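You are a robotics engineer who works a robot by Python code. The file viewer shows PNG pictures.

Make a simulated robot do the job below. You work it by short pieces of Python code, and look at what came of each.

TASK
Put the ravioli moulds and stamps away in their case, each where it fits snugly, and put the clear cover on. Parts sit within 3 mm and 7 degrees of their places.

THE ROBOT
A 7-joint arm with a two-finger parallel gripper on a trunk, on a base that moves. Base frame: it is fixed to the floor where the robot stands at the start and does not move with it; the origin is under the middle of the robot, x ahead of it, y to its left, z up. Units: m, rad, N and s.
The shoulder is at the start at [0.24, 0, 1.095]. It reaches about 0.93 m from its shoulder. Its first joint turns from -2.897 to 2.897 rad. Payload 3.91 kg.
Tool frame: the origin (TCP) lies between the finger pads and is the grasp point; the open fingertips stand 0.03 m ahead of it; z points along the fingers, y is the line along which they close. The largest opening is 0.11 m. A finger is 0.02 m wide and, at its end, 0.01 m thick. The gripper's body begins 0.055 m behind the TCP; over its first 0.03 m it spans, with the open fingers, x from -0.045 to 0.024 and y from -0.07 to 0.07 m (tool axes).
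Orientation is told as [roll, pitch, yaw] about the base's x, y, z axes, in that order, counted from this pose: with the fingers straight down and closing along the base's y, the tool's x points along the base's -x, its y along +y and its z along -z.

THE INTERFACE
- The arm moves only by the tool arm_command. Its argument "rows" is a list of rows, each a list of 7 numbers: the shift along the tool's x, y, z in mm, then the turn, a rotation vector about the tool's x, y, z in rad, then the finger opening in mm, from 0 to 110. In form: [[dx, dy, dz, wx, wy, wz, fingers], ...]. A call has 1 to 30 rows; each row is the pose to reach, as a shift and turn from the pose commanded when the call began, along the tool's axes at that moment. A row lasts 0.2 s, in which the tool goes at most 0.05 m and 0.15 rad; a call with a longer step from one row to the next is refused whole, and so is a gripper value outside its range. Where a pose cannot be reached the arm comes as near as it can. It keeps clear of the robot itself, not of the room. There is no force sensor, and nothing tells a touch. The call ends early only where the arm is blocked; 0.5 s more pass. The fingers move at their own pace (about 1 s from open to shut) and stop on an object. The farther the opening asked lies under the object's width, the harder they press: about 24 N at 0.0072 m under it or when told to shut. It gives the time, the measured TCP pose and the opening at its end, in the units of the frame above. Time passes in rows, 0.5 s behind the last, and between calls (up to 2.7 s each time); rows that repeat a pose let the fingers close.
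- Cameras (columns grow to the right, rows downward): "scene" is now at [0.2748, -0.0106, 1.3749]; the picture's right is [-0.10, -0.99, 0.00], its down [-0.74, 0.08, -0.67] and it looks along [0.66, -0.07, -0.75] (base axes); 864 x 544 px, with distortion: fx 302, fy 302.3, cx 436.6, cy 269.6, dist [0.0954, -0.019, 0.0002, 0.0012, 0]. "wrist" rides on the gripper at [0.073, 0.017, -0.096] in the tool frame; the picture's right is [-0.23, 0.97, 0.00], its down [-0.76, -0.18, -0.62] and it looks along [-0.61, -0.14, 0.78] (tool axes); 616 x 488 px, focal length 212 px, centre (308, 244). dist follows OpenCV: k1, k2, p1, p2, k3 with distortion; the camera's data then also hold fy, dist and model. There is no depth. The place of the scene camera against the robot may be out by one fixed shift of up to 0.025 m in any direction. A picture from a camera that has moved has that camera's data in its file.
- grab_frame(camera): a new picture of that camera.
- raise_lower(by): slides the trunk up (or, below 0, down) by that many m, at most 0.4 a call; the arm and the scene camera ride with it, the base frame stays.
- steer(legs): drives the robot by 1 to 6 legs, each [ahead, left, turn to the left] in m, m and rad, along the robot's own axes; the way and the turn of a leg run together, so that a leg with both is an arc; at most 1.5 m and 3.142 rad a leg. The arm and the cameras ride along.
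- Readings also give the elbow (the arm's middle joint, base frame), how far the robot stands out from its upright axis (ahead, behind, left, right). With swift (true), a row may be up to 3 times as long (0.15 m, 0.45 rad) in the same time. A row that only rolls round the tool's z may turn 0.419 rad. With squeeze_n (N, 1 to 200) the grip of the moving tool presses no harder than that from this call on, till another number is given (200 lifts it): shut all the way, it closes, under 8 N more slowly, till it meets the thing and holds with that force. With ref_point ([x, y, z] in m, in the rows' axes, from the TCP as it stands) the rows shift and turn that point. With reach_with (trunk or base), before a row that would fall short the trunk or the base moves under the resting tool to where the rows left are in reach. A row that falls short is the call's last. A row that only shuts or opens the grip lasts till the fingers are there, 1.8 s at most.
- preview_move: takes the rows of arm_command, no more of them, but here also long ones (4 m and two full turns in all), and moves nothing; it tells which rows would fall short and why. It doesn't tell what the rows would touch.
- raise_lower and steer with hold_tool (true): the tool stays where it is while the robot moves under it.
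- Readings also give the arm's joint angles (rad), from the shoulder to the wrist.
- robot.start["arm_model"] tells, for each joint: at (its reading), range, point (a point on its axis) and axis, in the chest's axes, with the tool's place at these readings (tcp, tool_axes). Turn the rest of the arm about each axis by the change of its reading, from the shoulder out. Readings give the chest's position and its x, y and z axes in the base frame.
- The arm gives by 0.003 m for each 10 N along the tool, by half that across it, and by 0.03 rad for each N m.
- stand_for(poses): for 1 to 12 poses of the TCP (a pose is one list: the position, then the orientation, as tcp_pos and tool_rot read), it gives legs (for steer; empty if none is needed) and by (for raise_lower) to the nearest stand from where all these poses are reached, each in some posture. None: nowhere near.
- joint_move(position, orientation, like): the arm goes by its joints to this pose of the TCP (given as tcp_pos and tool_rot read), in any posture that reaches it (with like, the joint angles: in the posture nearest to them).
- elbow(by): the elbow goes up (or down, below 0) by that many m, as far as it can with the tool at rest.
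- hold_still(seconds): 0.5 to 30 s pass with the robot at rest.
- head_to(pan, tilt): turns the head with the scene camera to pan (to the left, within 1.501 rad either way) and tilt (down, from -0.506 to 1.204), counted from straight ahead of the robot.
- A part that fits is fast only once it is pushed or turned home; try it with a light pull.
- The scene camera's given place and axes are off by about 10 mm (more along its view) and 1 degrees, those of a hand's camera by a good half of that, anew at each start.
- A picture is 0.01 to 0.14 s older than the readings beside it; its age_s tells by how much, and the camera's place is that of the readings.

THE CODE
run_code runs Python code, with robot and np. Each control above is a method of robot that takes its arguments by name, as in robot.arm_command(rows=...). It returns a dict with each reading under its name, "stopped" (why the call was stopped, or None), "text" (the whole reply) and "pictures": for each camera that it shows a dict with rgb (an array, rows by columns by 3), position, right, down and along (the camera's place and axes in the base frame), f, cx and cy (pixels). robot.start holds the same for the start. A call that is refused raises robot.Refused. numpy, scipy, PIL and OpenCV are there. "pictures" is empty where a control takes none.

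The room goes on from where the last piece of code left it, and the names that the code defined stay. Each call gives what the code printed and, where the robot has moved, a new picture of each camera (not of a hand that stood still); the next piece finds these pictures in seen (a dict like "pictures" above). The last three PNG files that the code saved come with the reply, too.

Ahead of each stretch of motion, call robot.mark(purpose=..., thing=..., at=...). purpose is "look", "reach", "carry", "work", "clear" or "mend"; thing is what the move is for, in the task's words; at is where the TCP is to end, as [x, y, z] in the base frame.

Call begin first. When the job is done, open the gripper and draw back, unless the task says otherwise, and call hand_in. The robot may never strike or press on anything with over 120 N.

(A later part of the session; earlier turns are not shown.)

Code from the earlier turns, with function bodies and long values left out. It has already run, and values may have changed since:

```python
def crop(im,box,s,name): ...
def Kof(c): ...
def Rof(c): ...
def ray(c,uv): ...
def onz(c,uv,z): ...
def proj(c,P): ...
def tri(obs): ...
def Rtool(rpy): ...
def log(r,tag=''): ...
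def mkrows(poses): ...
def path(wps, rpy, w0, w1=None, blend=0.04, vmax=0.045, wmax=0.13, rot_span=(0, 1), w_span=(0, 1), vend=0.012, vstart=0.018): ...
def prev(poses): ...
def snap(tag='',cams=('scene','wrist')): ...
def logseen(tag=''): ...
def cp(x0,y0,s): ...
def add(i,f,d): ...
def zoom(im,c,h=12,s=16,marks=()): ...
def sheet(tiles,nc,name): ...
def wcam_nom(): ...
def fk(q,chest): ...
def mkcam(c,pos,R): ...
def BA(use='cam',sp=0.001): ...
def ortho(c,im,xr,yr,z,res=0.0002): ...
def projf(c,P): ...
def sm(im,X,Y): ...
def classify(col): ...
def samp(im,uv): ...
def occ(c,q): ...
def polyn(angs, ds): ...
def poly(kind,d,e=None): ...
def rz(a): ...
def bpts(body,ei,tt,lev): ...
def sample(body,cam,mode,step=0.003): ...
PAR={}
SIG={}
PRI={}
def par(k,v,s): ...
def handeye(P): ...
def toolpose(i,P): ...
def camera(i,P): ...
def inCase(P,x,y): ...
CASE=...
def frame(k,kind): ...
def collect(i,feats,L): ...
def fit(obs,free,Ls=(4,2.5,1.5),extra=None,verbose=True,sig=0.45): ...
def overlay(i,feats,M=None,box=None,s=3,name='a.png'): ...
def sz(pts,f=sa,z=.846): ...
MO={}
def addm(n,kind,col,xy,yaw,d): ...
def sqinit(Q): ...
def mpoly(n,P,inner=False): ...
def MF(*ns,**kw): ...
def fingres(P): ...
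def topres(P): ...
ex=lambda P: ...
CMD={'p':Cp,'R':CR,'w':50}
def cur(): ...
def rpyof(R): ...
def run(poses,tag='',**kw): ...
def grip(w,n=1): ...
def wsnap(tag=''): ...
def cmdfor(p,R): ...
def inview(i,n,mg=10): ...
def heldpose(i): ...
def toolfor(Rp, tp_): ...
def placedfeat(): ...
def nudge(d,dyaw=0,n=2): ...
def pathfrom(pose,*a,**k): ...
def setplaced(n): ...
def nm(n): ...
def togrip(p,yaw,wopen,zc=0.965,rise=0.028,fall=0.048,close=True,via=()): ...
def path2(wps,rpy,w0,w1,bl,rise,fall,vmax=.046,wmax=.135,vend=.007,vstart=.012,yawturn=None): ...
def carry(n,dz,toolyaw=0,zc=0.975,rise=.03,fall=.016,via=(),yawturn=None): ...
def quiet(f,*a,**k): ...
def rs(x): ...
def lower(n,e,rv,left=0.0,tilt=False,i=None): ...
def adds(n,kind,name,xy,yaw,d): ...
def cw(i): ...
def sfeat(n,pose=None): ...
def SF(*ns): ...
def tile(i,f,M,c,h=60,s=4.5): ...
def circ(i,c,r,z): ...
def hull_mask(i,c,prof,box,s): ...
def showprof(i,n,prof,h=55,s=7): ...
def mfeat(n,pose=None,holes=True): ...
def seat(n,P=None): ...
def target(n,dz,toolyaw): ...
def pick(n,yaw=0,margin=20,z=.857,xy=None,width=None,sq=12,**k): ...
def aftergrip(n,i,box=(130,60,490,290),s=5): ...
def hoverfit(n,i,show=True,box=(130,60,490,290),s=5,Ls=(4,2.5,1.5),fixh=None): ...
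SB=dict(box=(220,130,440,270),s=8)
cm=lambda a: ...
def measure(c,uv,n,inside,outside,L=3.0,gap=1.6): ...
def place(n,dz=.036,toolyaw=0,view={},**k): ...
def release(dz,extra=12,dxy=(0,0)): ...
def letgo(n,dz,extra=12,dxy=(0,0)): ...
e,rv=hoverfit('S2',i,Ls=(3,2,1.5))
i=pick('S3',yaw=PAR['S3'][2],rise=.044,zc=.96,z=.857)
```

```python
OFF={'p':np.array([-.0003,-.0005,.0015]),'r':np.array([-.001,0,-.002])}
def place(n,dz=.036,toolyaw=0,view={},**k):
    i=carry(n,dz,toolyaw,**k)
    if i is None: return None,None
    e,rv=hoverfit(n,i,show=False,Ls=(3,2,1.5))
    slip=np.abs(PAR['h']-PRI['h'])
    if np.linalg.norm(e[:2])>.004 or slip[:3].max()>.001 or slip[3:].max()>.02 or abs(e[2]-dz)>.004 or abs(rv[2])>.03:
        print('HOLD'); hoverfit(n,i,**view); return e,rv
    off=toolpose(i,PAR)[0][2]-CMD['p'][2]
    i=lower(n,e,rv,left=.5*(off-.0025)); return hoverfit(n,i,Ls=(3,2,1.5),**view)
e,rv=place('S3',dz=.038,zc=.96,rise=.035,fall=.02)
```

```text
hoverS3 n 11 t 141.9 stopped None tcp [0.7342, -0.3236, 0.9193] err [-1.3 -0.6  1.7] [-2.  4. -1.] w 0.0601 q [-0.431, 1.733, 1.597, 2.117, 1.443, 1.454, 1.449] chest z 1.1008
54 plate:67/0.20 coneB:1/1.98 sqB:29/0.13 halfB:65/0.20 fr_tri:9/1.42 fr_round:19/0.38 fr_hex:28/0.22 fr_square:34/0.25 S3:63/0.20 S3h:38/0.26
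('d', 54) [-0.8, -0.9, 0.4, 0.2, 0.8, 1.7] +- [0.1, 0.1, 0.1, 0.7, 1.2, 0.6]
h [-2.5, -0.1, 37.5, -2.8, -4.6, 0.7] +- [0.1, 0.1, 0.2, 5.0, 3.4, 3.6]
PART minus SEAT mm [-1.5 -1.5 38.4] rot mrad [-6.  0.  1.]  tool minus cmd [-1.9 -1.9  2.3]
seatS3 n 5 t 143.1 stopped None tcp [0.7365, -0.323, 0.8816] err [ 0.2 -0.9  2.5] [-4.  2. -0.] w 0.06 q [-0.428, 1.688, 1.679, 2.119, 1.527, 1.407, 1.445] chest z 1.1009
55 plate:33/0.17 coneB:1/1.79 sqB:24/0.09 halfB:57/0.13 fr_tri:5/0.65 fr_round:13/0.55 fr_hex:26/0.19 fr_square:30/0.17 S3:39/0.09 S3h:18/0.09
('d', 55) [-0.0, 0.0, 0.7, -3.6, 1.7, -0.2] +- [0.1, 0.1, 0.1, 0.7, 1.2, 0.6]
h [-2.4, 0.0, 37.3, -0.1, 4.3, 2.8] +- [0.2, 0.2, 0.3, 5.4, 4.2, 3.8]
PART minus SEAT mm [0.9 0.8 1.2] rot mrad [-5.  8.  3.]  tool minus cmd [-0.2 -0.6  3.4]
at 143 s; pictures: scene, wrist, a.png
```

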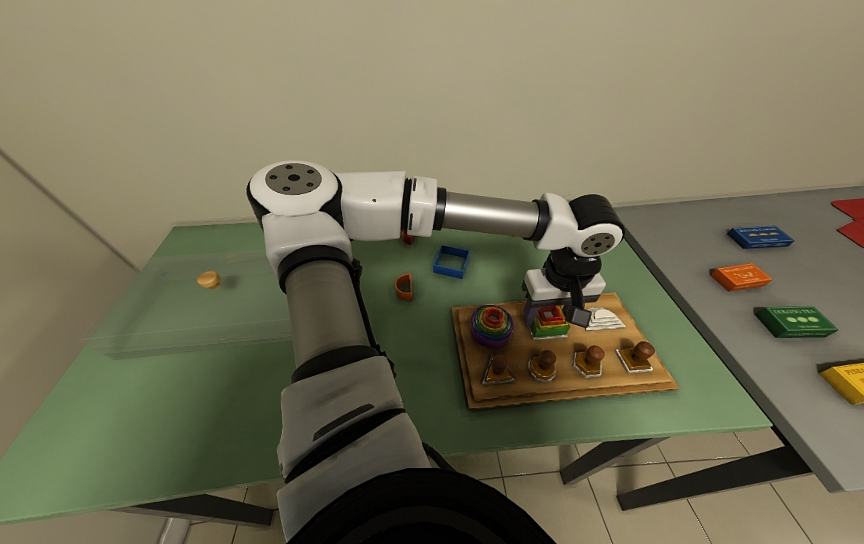

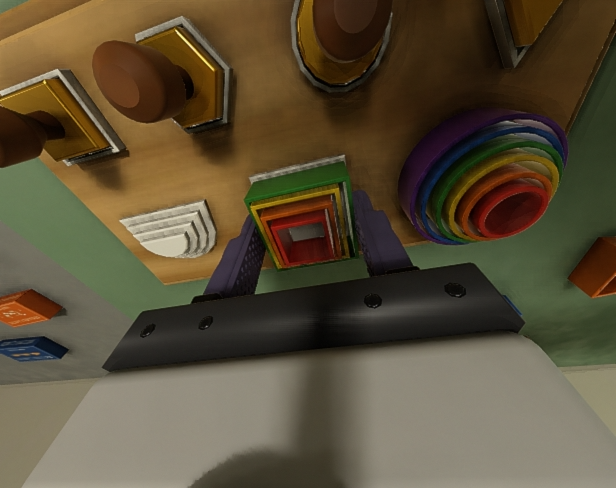

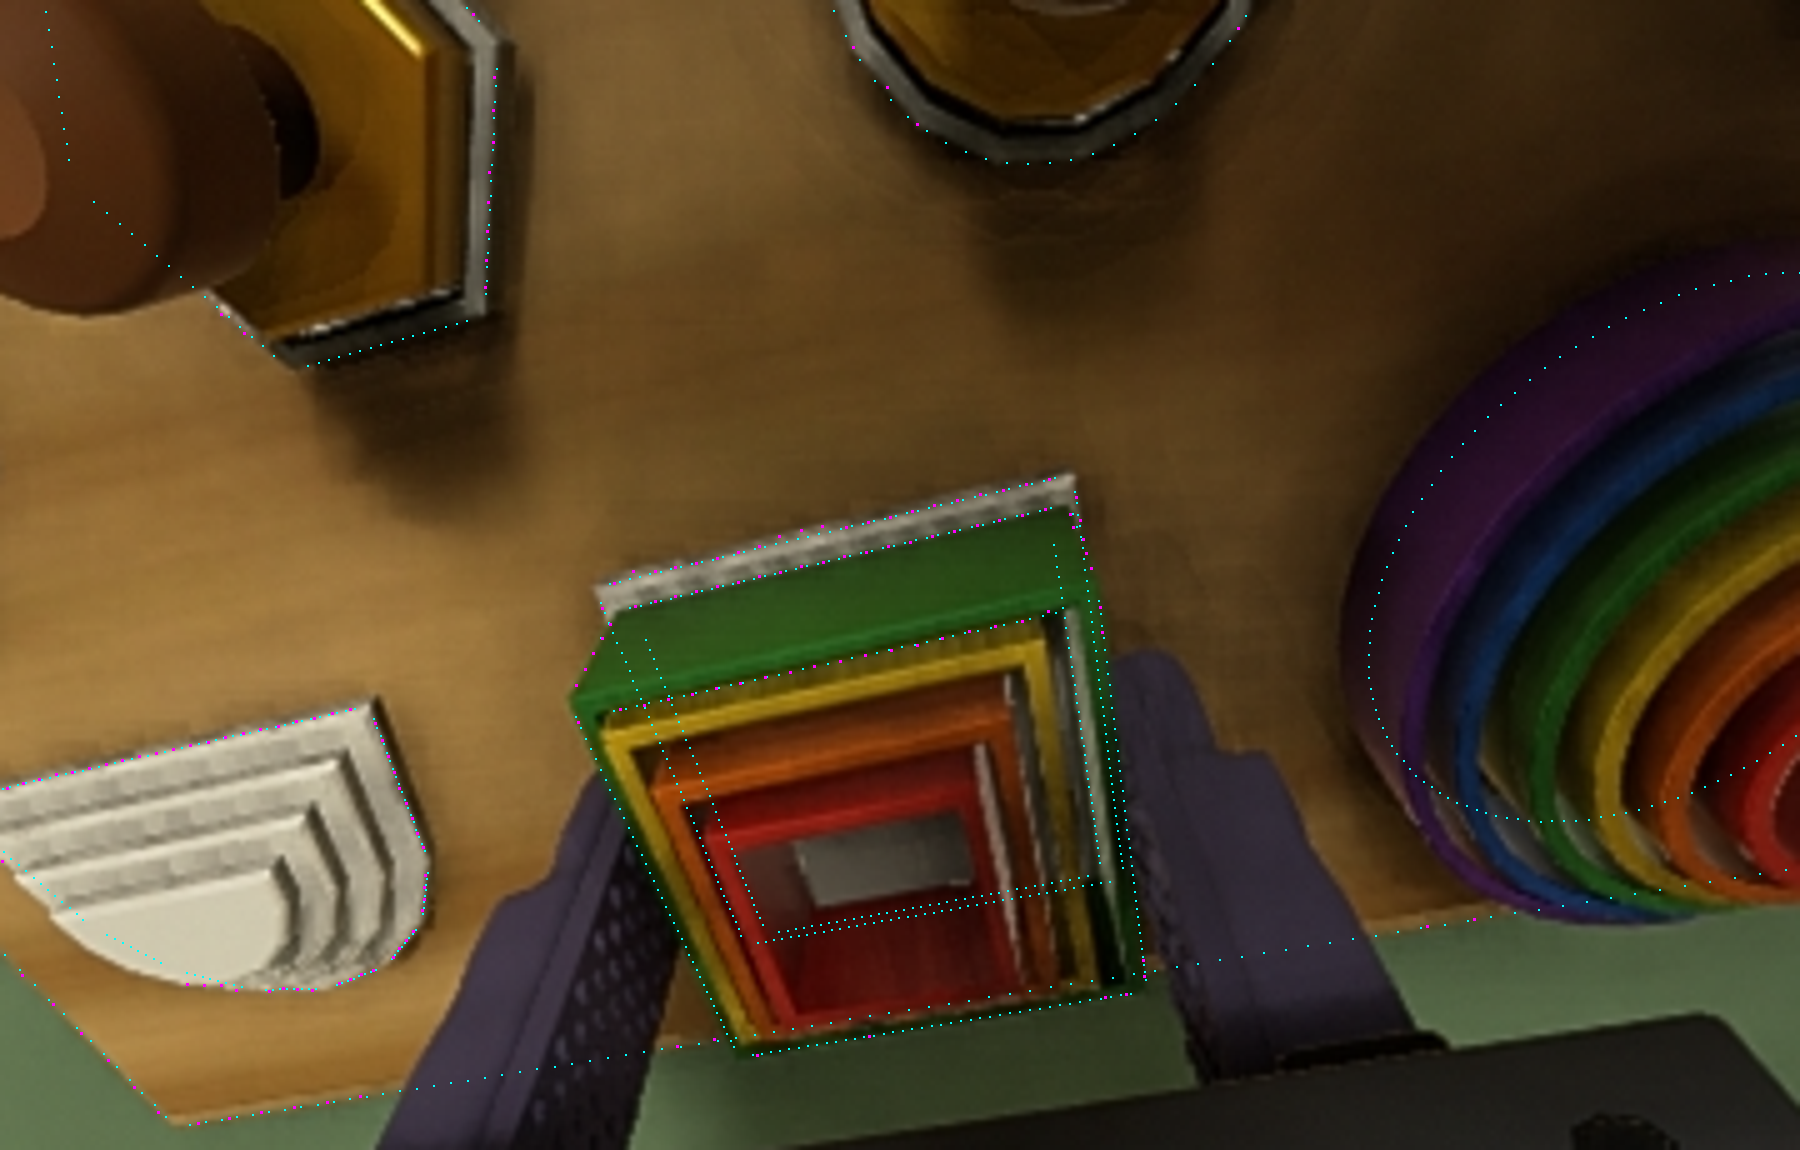

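```python
letgo('S3',.0005,dxy=(-.0004,-.0004))
i=pick('S4',yaw=PAR['S4'][2],rise=.046,zc=.96,z=.857); aftergrip('S4',i)
```

```text
openS3 n 2 t 144.1 stopped None tcp [0.7356, -0.3223, 0.8798] err [-0.3  0.2  1.2] [-4.  2. -0.] w 0.0722 q [-0.428, 1.688, 1.682, 2.119, 1.529, 1.405, 1.445] chest z 1.1008
gripS4 n 13 t 148.1 stopped None tcp [0.9305, -0.1702, 0.8582] err [ 0.9 -2.2  2.7] [-4.  4. -5.] w 0.0701 q [-0.654, 1.587, 1.681, 1.653, 1.562, 1.459, 2.548] chest z 1.1008
56 S4:76/0.16 S4h:39/0.13 D0:34/0.13
('d', 56) [0.3, 0.1, -0.6, -0.9, 0.4, -0.0] +- [0.7, 0.6, 0.4, 1.7, 1.6, 1.8]
S4 [927.7, -169.7, -402.9] +- [0.6, 0.7, 3.0]
S4_d [35.1] +- [0.1]
D0 [1032.7, -77.3, 1305.5] +- [0.7, 0.6, 9.1]
in hand [ 2.1  0.2 38.5  0.   0.   0. ] yaw 0.003
at 148 s; pictures: scene, wrist, a.png
```

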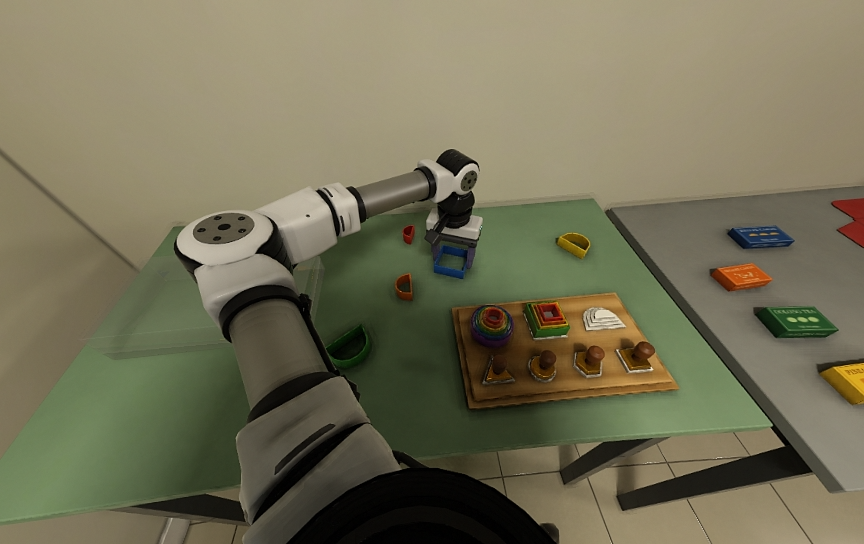

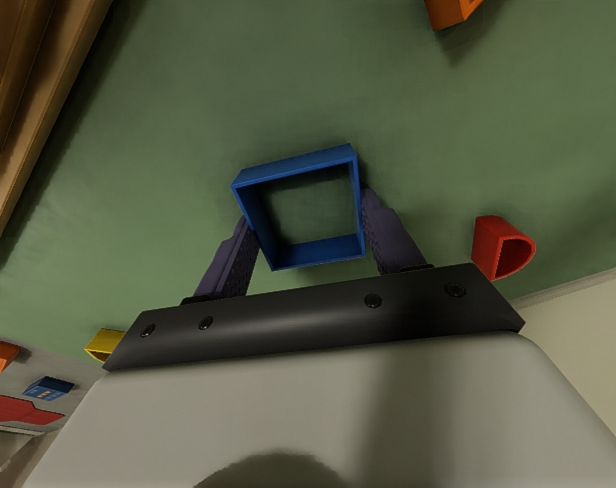

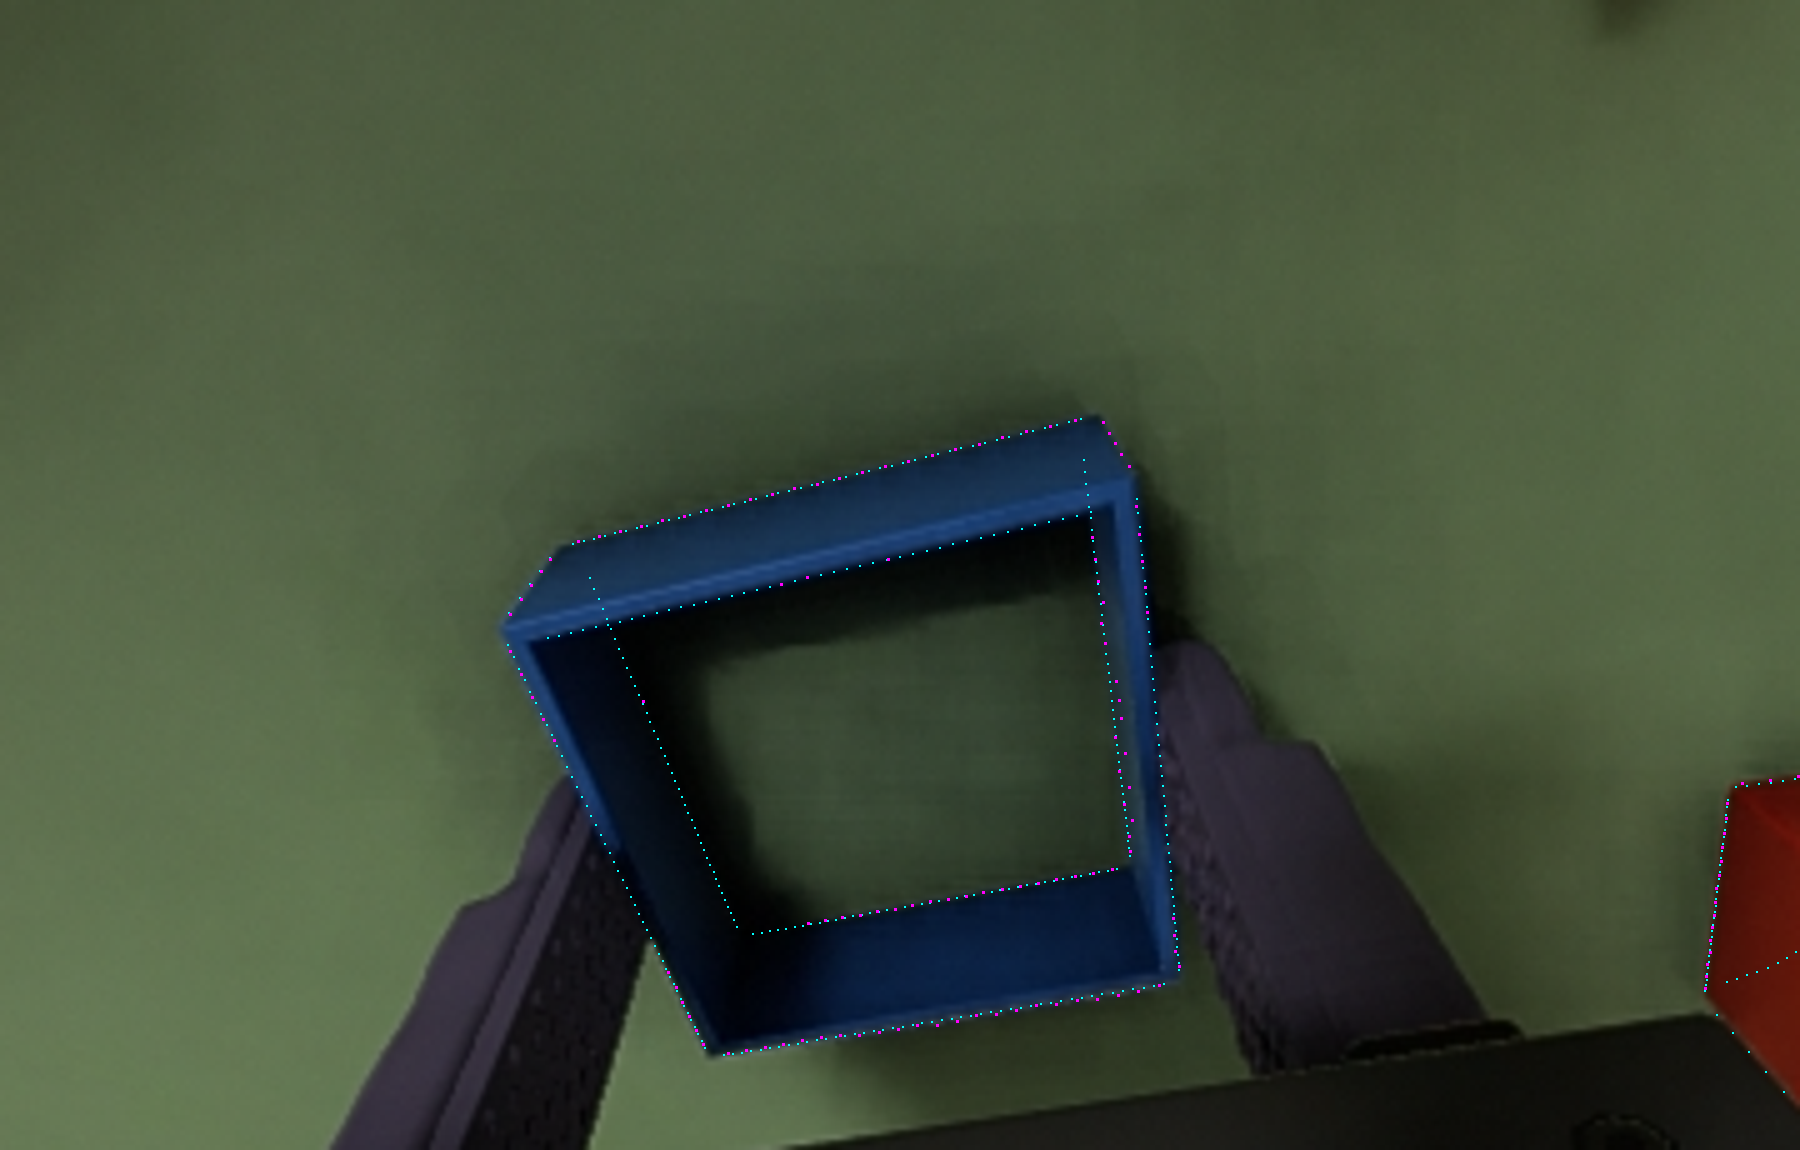

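```python
OFF={'p':np.array([-.0006,-.0008,.0015]),'r':np.array([-.001,0,-.002])}
e,rv=place('S4',dz=.038,zc=.965,rise=.04,fall=.024)
```

```text
hoverS4 n 12 t 150.9 stopped None tcp [0.74, -0.323, 0.9147] err [-0.3 -0.   0.7] [-3. -2. -5.] w 0.0702 q [-0.435, 1.744, 1.606, 2.101, 1.438, 1.443, 1.471] chest z 1.0959
57 plate:61/0.21 coneB:1/0.09 sqB:25/0.31 halfB:66/0.16 fr_tri:5/0.19 fr_round:14/0.51 fr_hex:27/0.16 fr_square:32/0.19 S4:78/0.17 S4h:41/0.36
('d', 57) [0.3, -1.0, -0.4, -1.1, 0.8, 0.4] +- [0.1, 0.1, 0.1, 0.7, 1.2, 0.6]
h [2.2, 0.1, 38.6, -2.0, -5.0, 1.0] +- [0.1, 0.1, 0.2, 4.6, 3.0, 2.6]
PART minus SEAT mm [ 1.  -0.7 37. ] rot mrad [-9. -6. -1.]  tool minus cmd [ 0.5 -1.1  0.6]
seatS4 n 5 t 152.3 stopped None tcp [0.7385, -0.3225, 0.8786] err [-1.3 -0.   2.5] [-2. -2. -6.] w 0.0702 q [-0.426, 1.703, 1.682, 2.11, 1.515, 1.4, 1.454] chest z 1.0961
58 plate:29/0.15 coneB:2/1.64 halfB:58/0.16 fr_tri:4/0.46 fr_round:11/0.66 fr_hex:27/0.09 fr_square:27/0.12 S4:56/0.12 S4h:21/0.14
('d', 58) [0.3, -0.6, 0.1, -1.5, 0.6, -0.9] +- [0.1, 0.1, 0.1, 0.7, 1.2, 0.7]
h [2.0, 0.1, 38.6, -1.5, -11.2, 1.0] +- [0.1, 0.1, 0.3, 5.3, 3.7, 2.5]
PART minus SEAT mm [-0.8  0.8  1.1] rot mrad [ -5. -12.  -1.]  tool minus cmd [-1.  -0.3  2.6]
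at 152 s; pictures: scene, wrist, a.png
```

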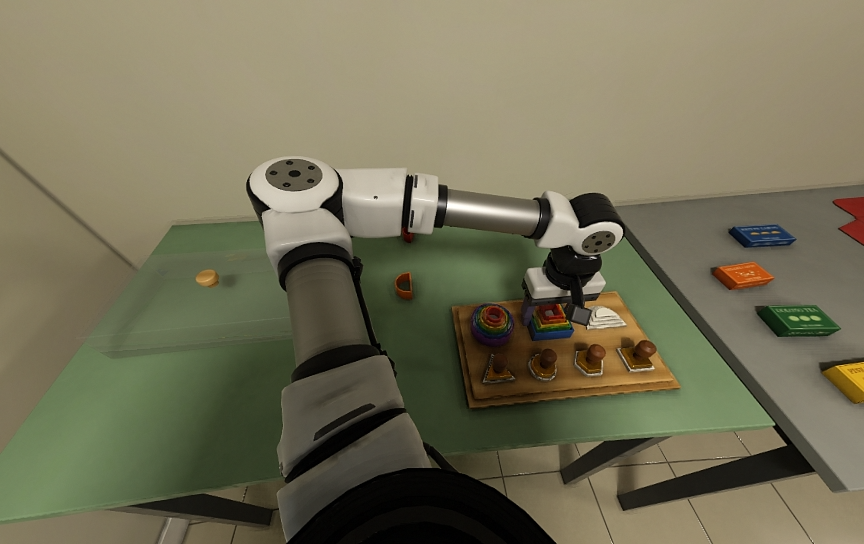

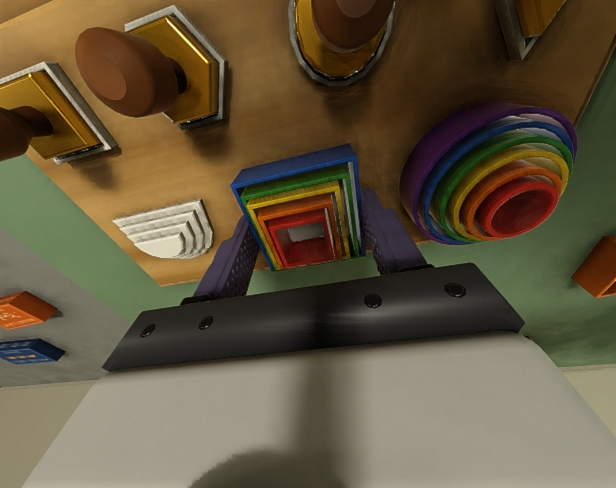

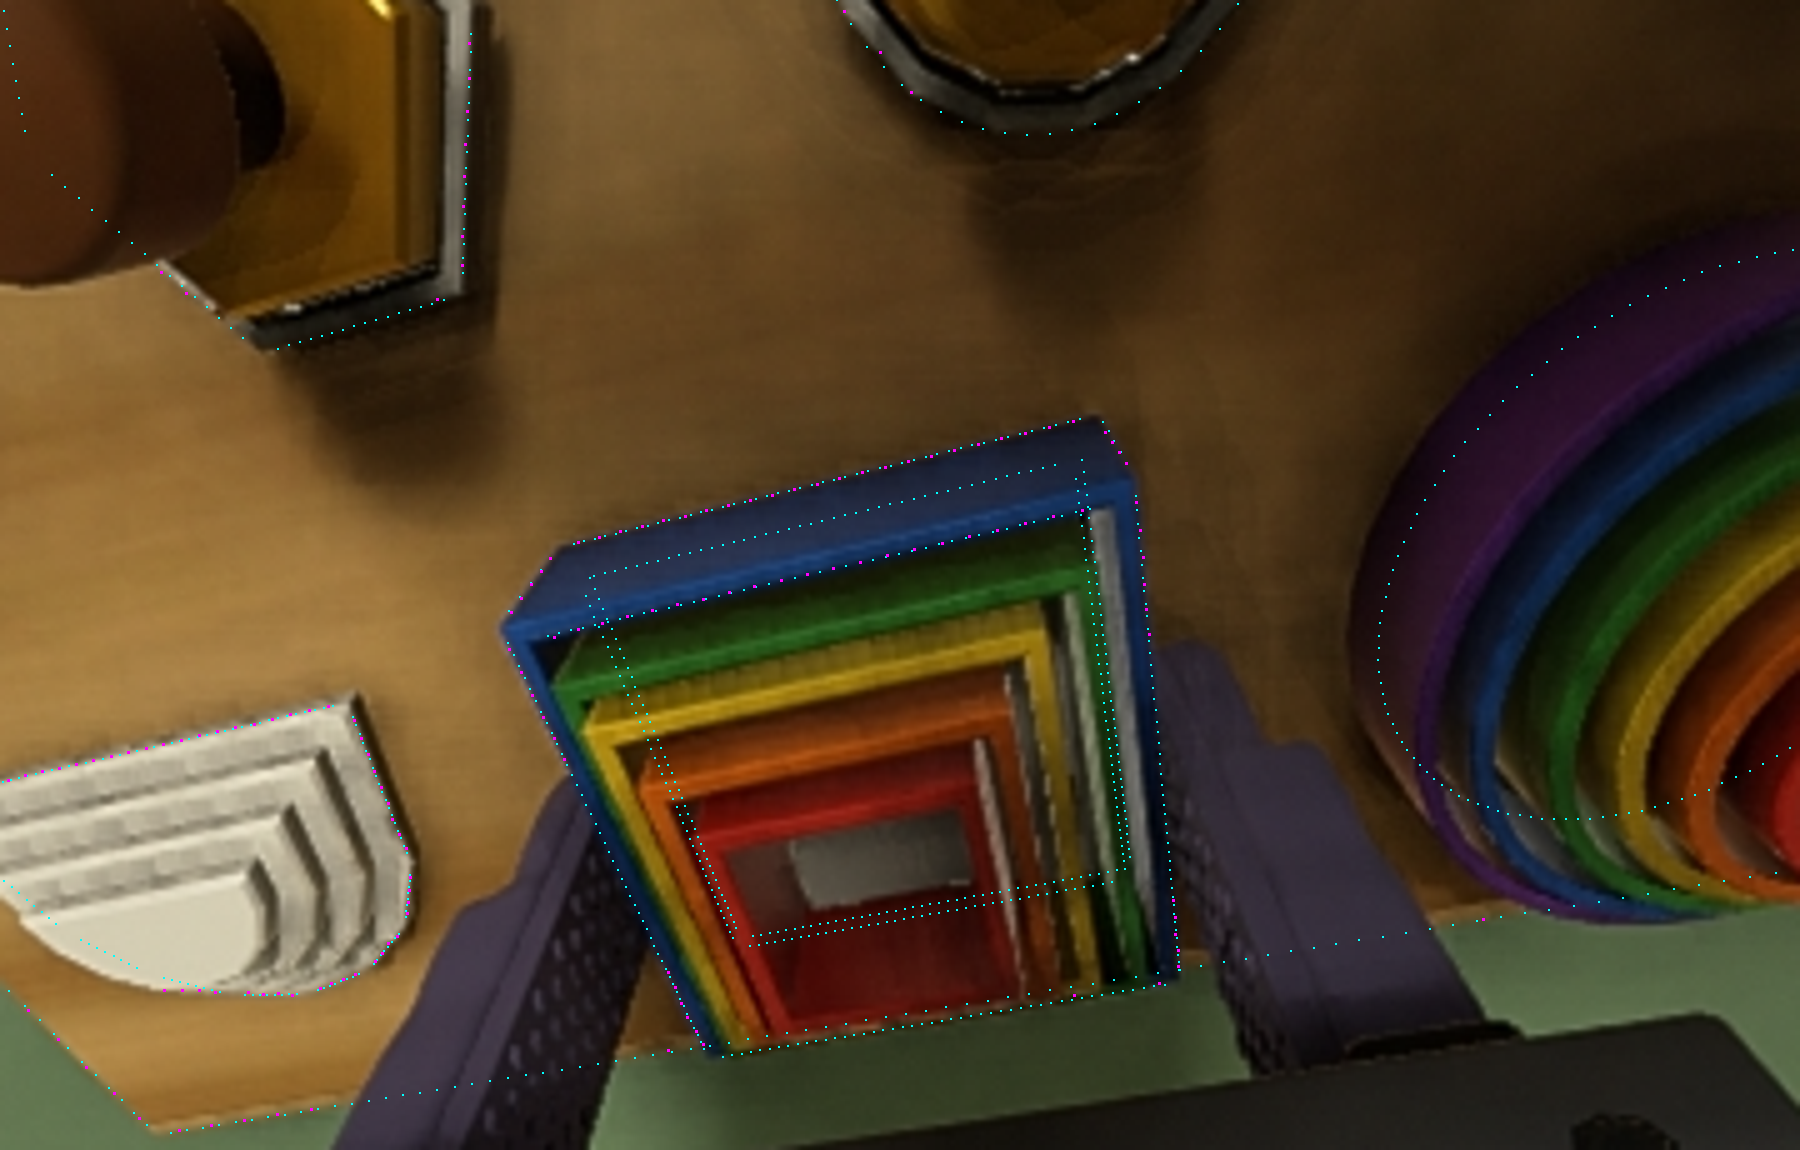

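```python
def halfgrip(n,mode):
    V=mpoly(n,PAR); yaw=PAR[n][2]; R=rz(yaw)[:2,:2]
    if mode=='across': return PAR[n][:2]+R@[V[:,0].min()+.002,0],np.ptp(V[:,1])*1000
    return PAR[n][:2]+R@[(V[:,0].min()+V[:,0].max())/2,0],np.ptp(V[:,0])*1000
_aftergrip=aftergrip
def aftergrip(n,i,**k):
    if MO[n]['kind']=='half':
        tp,Rt=toolpose(i,PAR); V=mpoly(n,PAR)@rz(PAR[n][2])[:2,:2].T+PAR[n][:2]-tp[:2]; y=Rt[:2,1]; s_=V@y
        PAR[n][:2]-=y*(s_.max()+s_.min())/2; SIG[n][2]=.15
    return _aftergrip(n,i,**k)
letgo('S4',.0004,11,dxy=(.0003,-.0004))
xy,wd=halfgrip('D0','across'); print(xy,wd)
i=pick('D0',yaw=PAR['D0'][2],xy=xy,width=wd,rise=.052,zc=.965,z=.8565); aftergrip('D0',i,**SB)
```

```text
openS4 n 2 t 153.5 stopped None tcp [0.7399, -0.3209, 0.8777] err [-0.2  2.   2. ] [-2. -2. -5.] w 0.0813 q [-0.426, 1.702, 1.684, 2.112, 1.518, 1.398, 1.454] chest z 1.0959
[ 1.03253906 -0.07774548] 45.98016768225267
gripD0 n 16 t 158.4 stopped None tcp [1.0313, -0.0798, 0.8566] err [-1.8 -2.9  1.6] [-6.  0. -2.] w 0.0452 q [-0.595, 1.628, 1.752, 1.211, 1.45, 1.419, 1.236] chest z 1.0959
59 D0:28/0.08
('d', 59) [-0.0, -0.1, -0.0, -0.0, -0.0, 0.0] +- [0.8, 0.8, 0.8, 1.8, 1.8, 1.8]
D0 [1032.8, -75.2, 1291.7] +- [0.9, 0.9, 11.6]
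D0_d [2.4] +- [0.2]
in hand [-4.9 -0.1 37.1  0.   0.   0. ] yaw -0.01
at 158 s; pictures: scene, wrist, a.png
```

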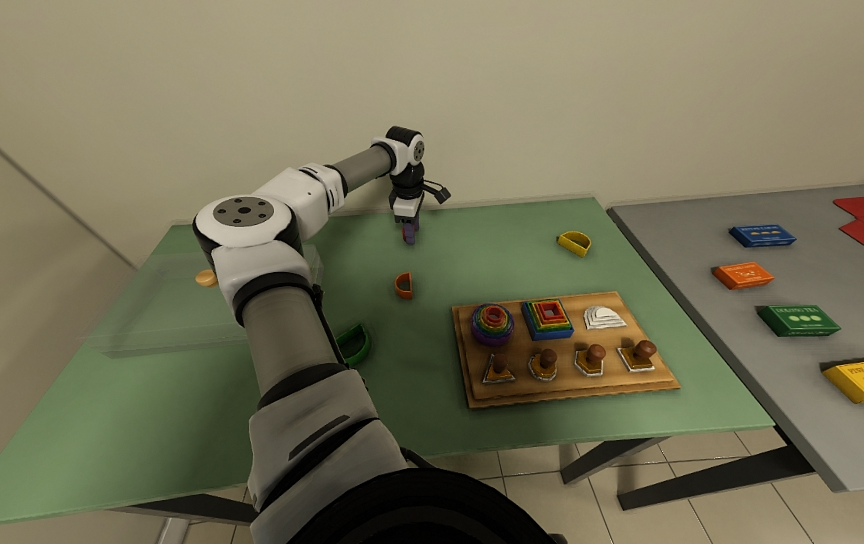

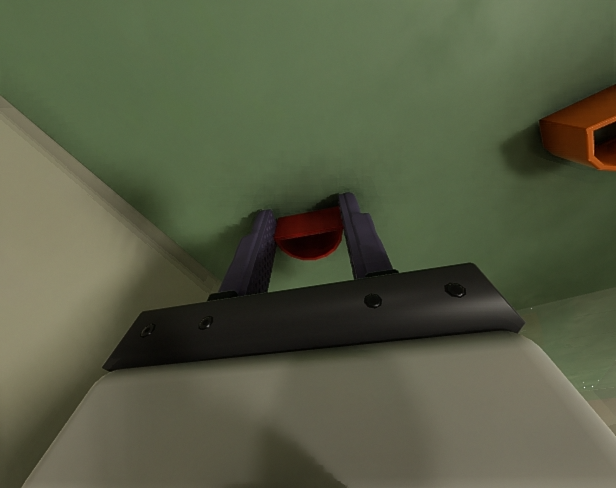

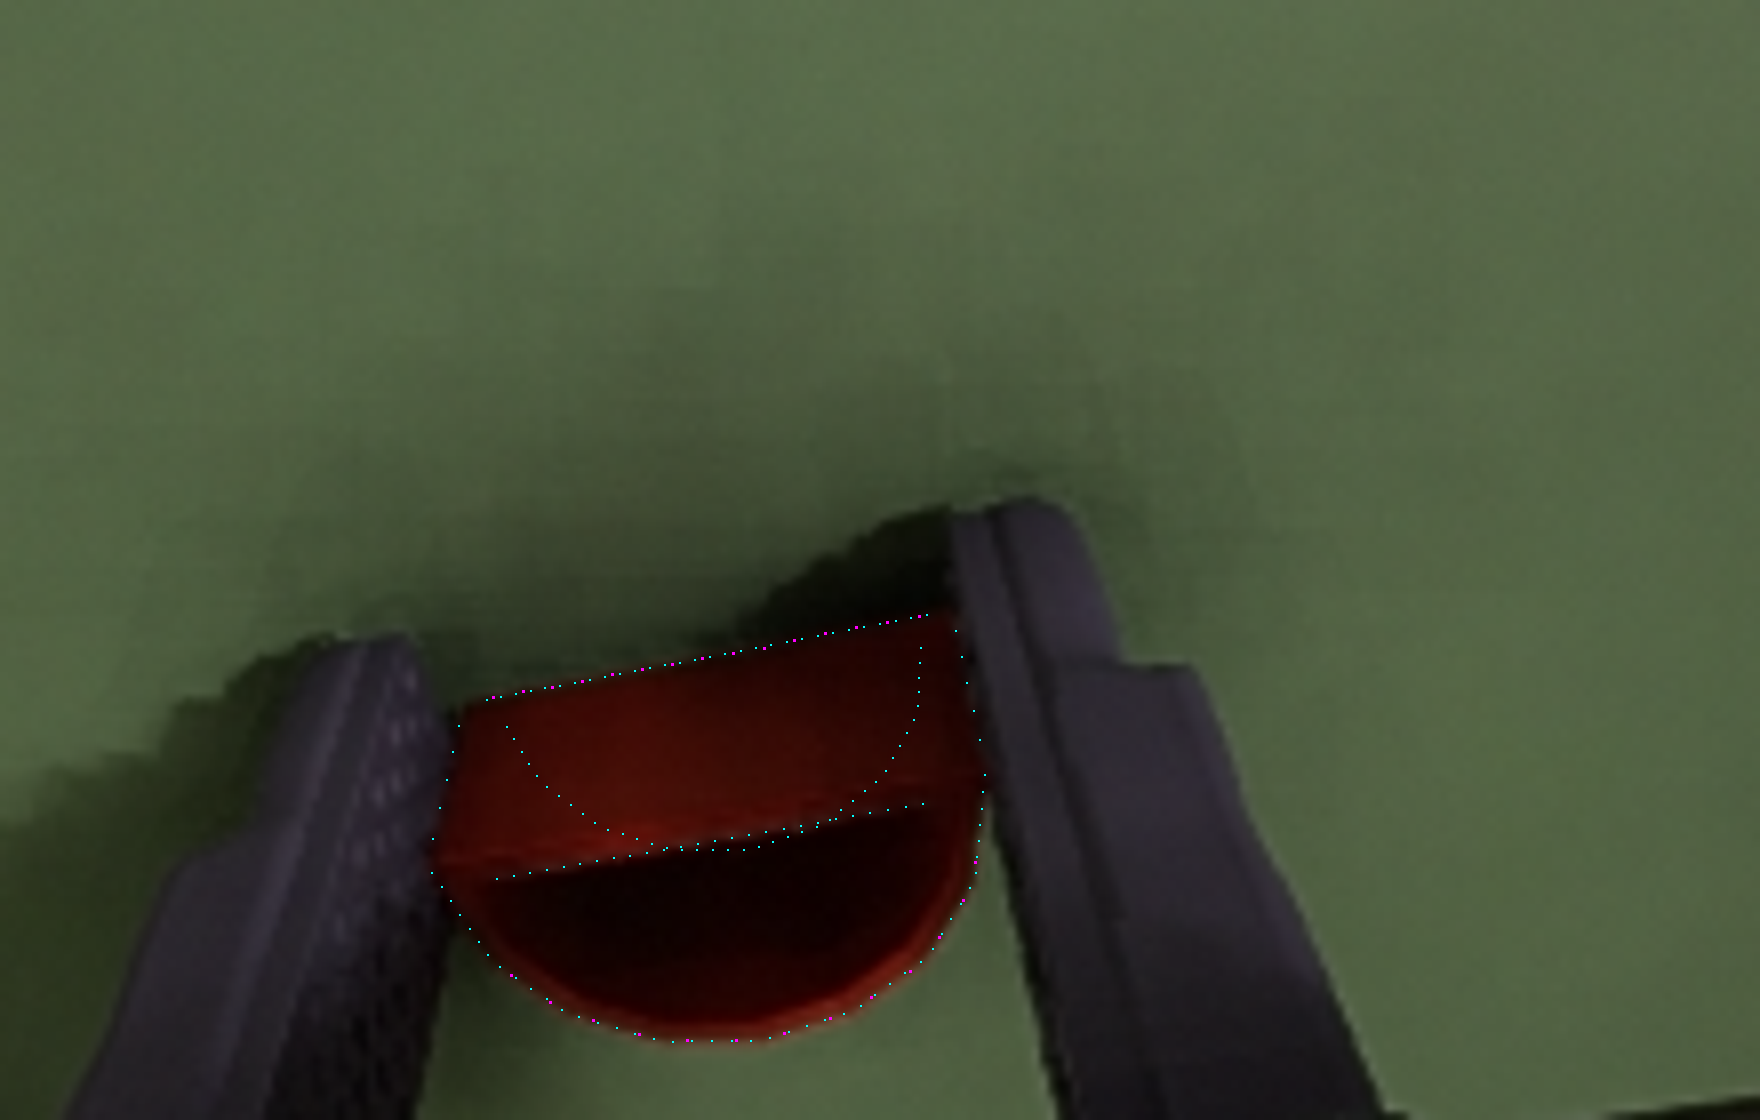

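```python
CASE_ALL=dict(CASE); CASE.pop('coneB'); CASE.pop('sqB')
i=carry('D0',.013,0,zc=.96,rise=.03,fall=.025); e,rv=hoverfit('D0',i,Ls=(3,2,1.5))
```

```text
hoverD0 n 17 t 162.1 stopped None tcp [0.7241, -0.431, 0.904] err [-2.4  1.2  1.4] [ 1. -4. -2.] w 0.0452 q [-0.11, 1.731, 1.655, 1.885, 1.443, 1.445, 1.351] chest z 1.0959
60 plate:43/0.22 halfB:32/0.13 fr_round:6/0.12 fr_hex:20/0.23 fr_square:34/0.23 D0:29/0.10 D0h:6/0.51
('d', 60) [-0.2, -1.0, 1.4, -0.4, 0.3, 1.0] +- [0.1, 0.1, 0.1, 1.2, 1.4, 0.9]
h [-5.2, -0.1, 37.0, 0.2, -5.0, -2.3] +- [0.3, 0.2, 0.4, 5.9, 8.4, 10.0]
PART minus SEAT mm [-1.2  0.1 14.2] rot mrad [ 2. -8. -3.]  tool minus cmd [-2.2 -0.8  2.6]
at 162 s; pictures: scene, wrist, a.png
```

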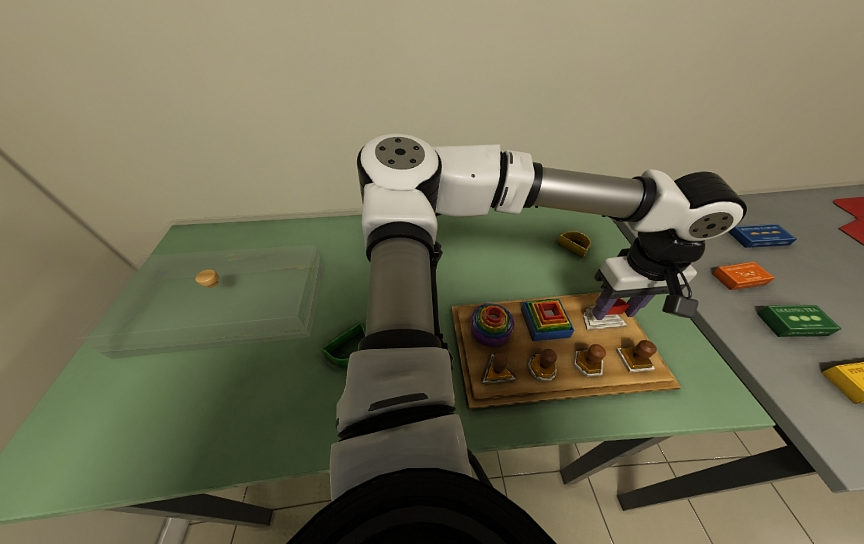

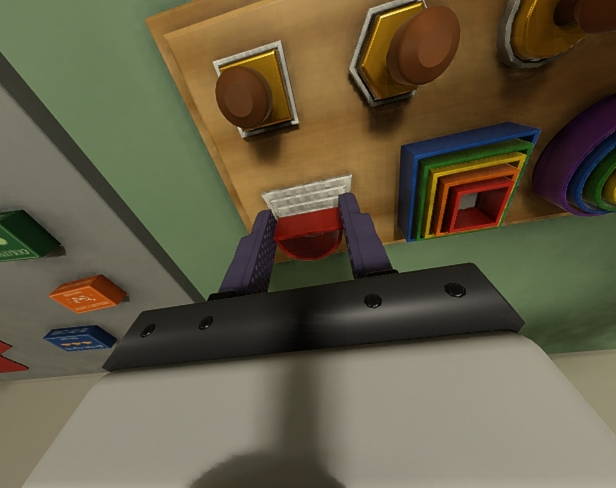

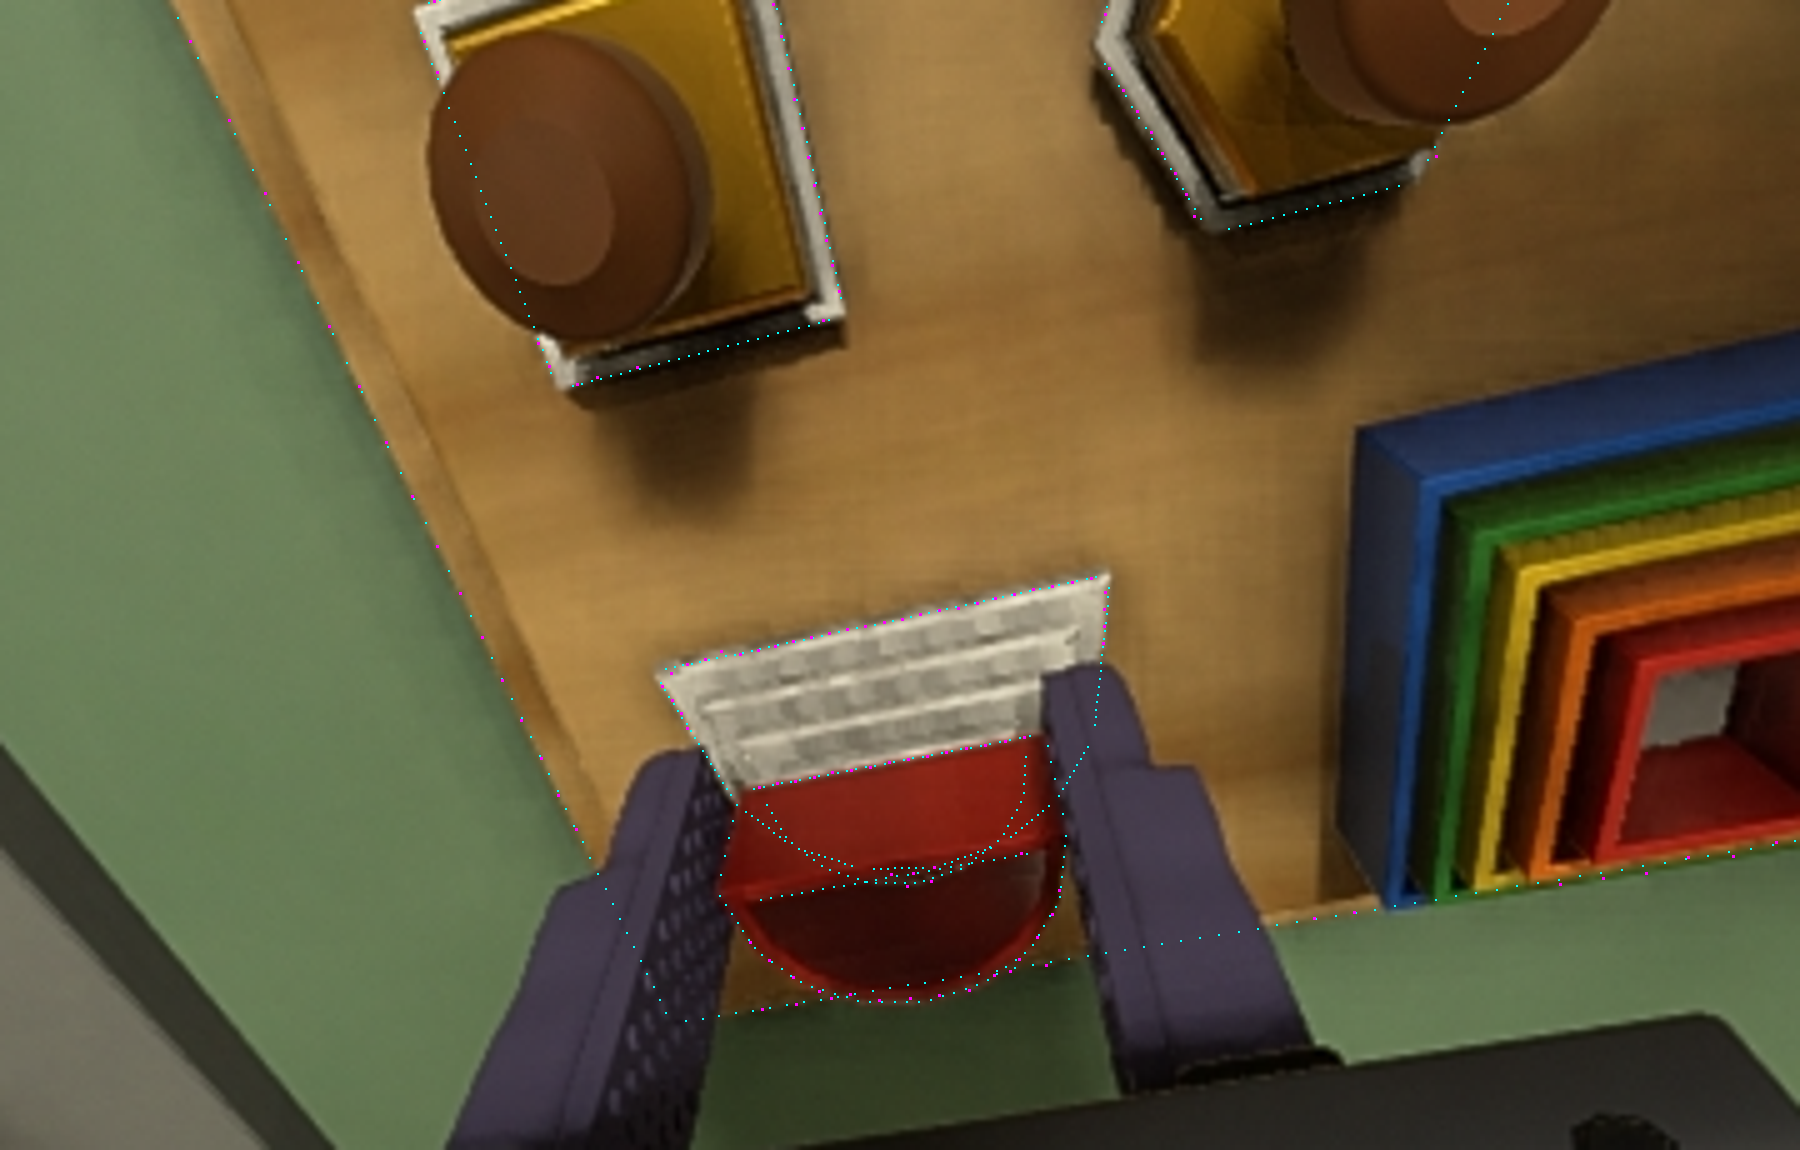

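```python
i=lower('D0',e,rv,left=0); e,rv=hoverfit('D0',i,Ls=(3,2,1.5),**SB)
```

```text
seatD0 n 3 t 163.0 stopped None tcp [0.7252, -0.4346, 0.8907] err [-1.8 -2.3  2.3] [-1. -5. -5.] w 0.0452 q [-0.105, 1.714, 1.677, 1.88, 1.466, 1.428, 1.351] chest z 1.096
61 plate:36/0.15 halfB:28/0.06 fr_round:5/0.17 fr_hex:17/0.28 fr_square:32/0.17 D0:27/0.25 D0h:10/0.83
('d', 61) [0.1, 0.0, 0.5, 0.1, 0.5, 1.0] +- [0.1, 0.1, 0.1, 1.1, 1.4, 0.9]
h [-4.7, 0.1, 36.9, -0.2, -1.1, -1.4] +- [0.3, 0.3, 0.4, 5.9, 7.9, 10.7]
PART minus SEAT mm [ 0.1 -0.8  0.6] rot mrad [ 0. -4. -2.]  tool minus cmd [-0.9 -1.6  3. ]
at 163 s; pictures: scene, wrist, a.png
```

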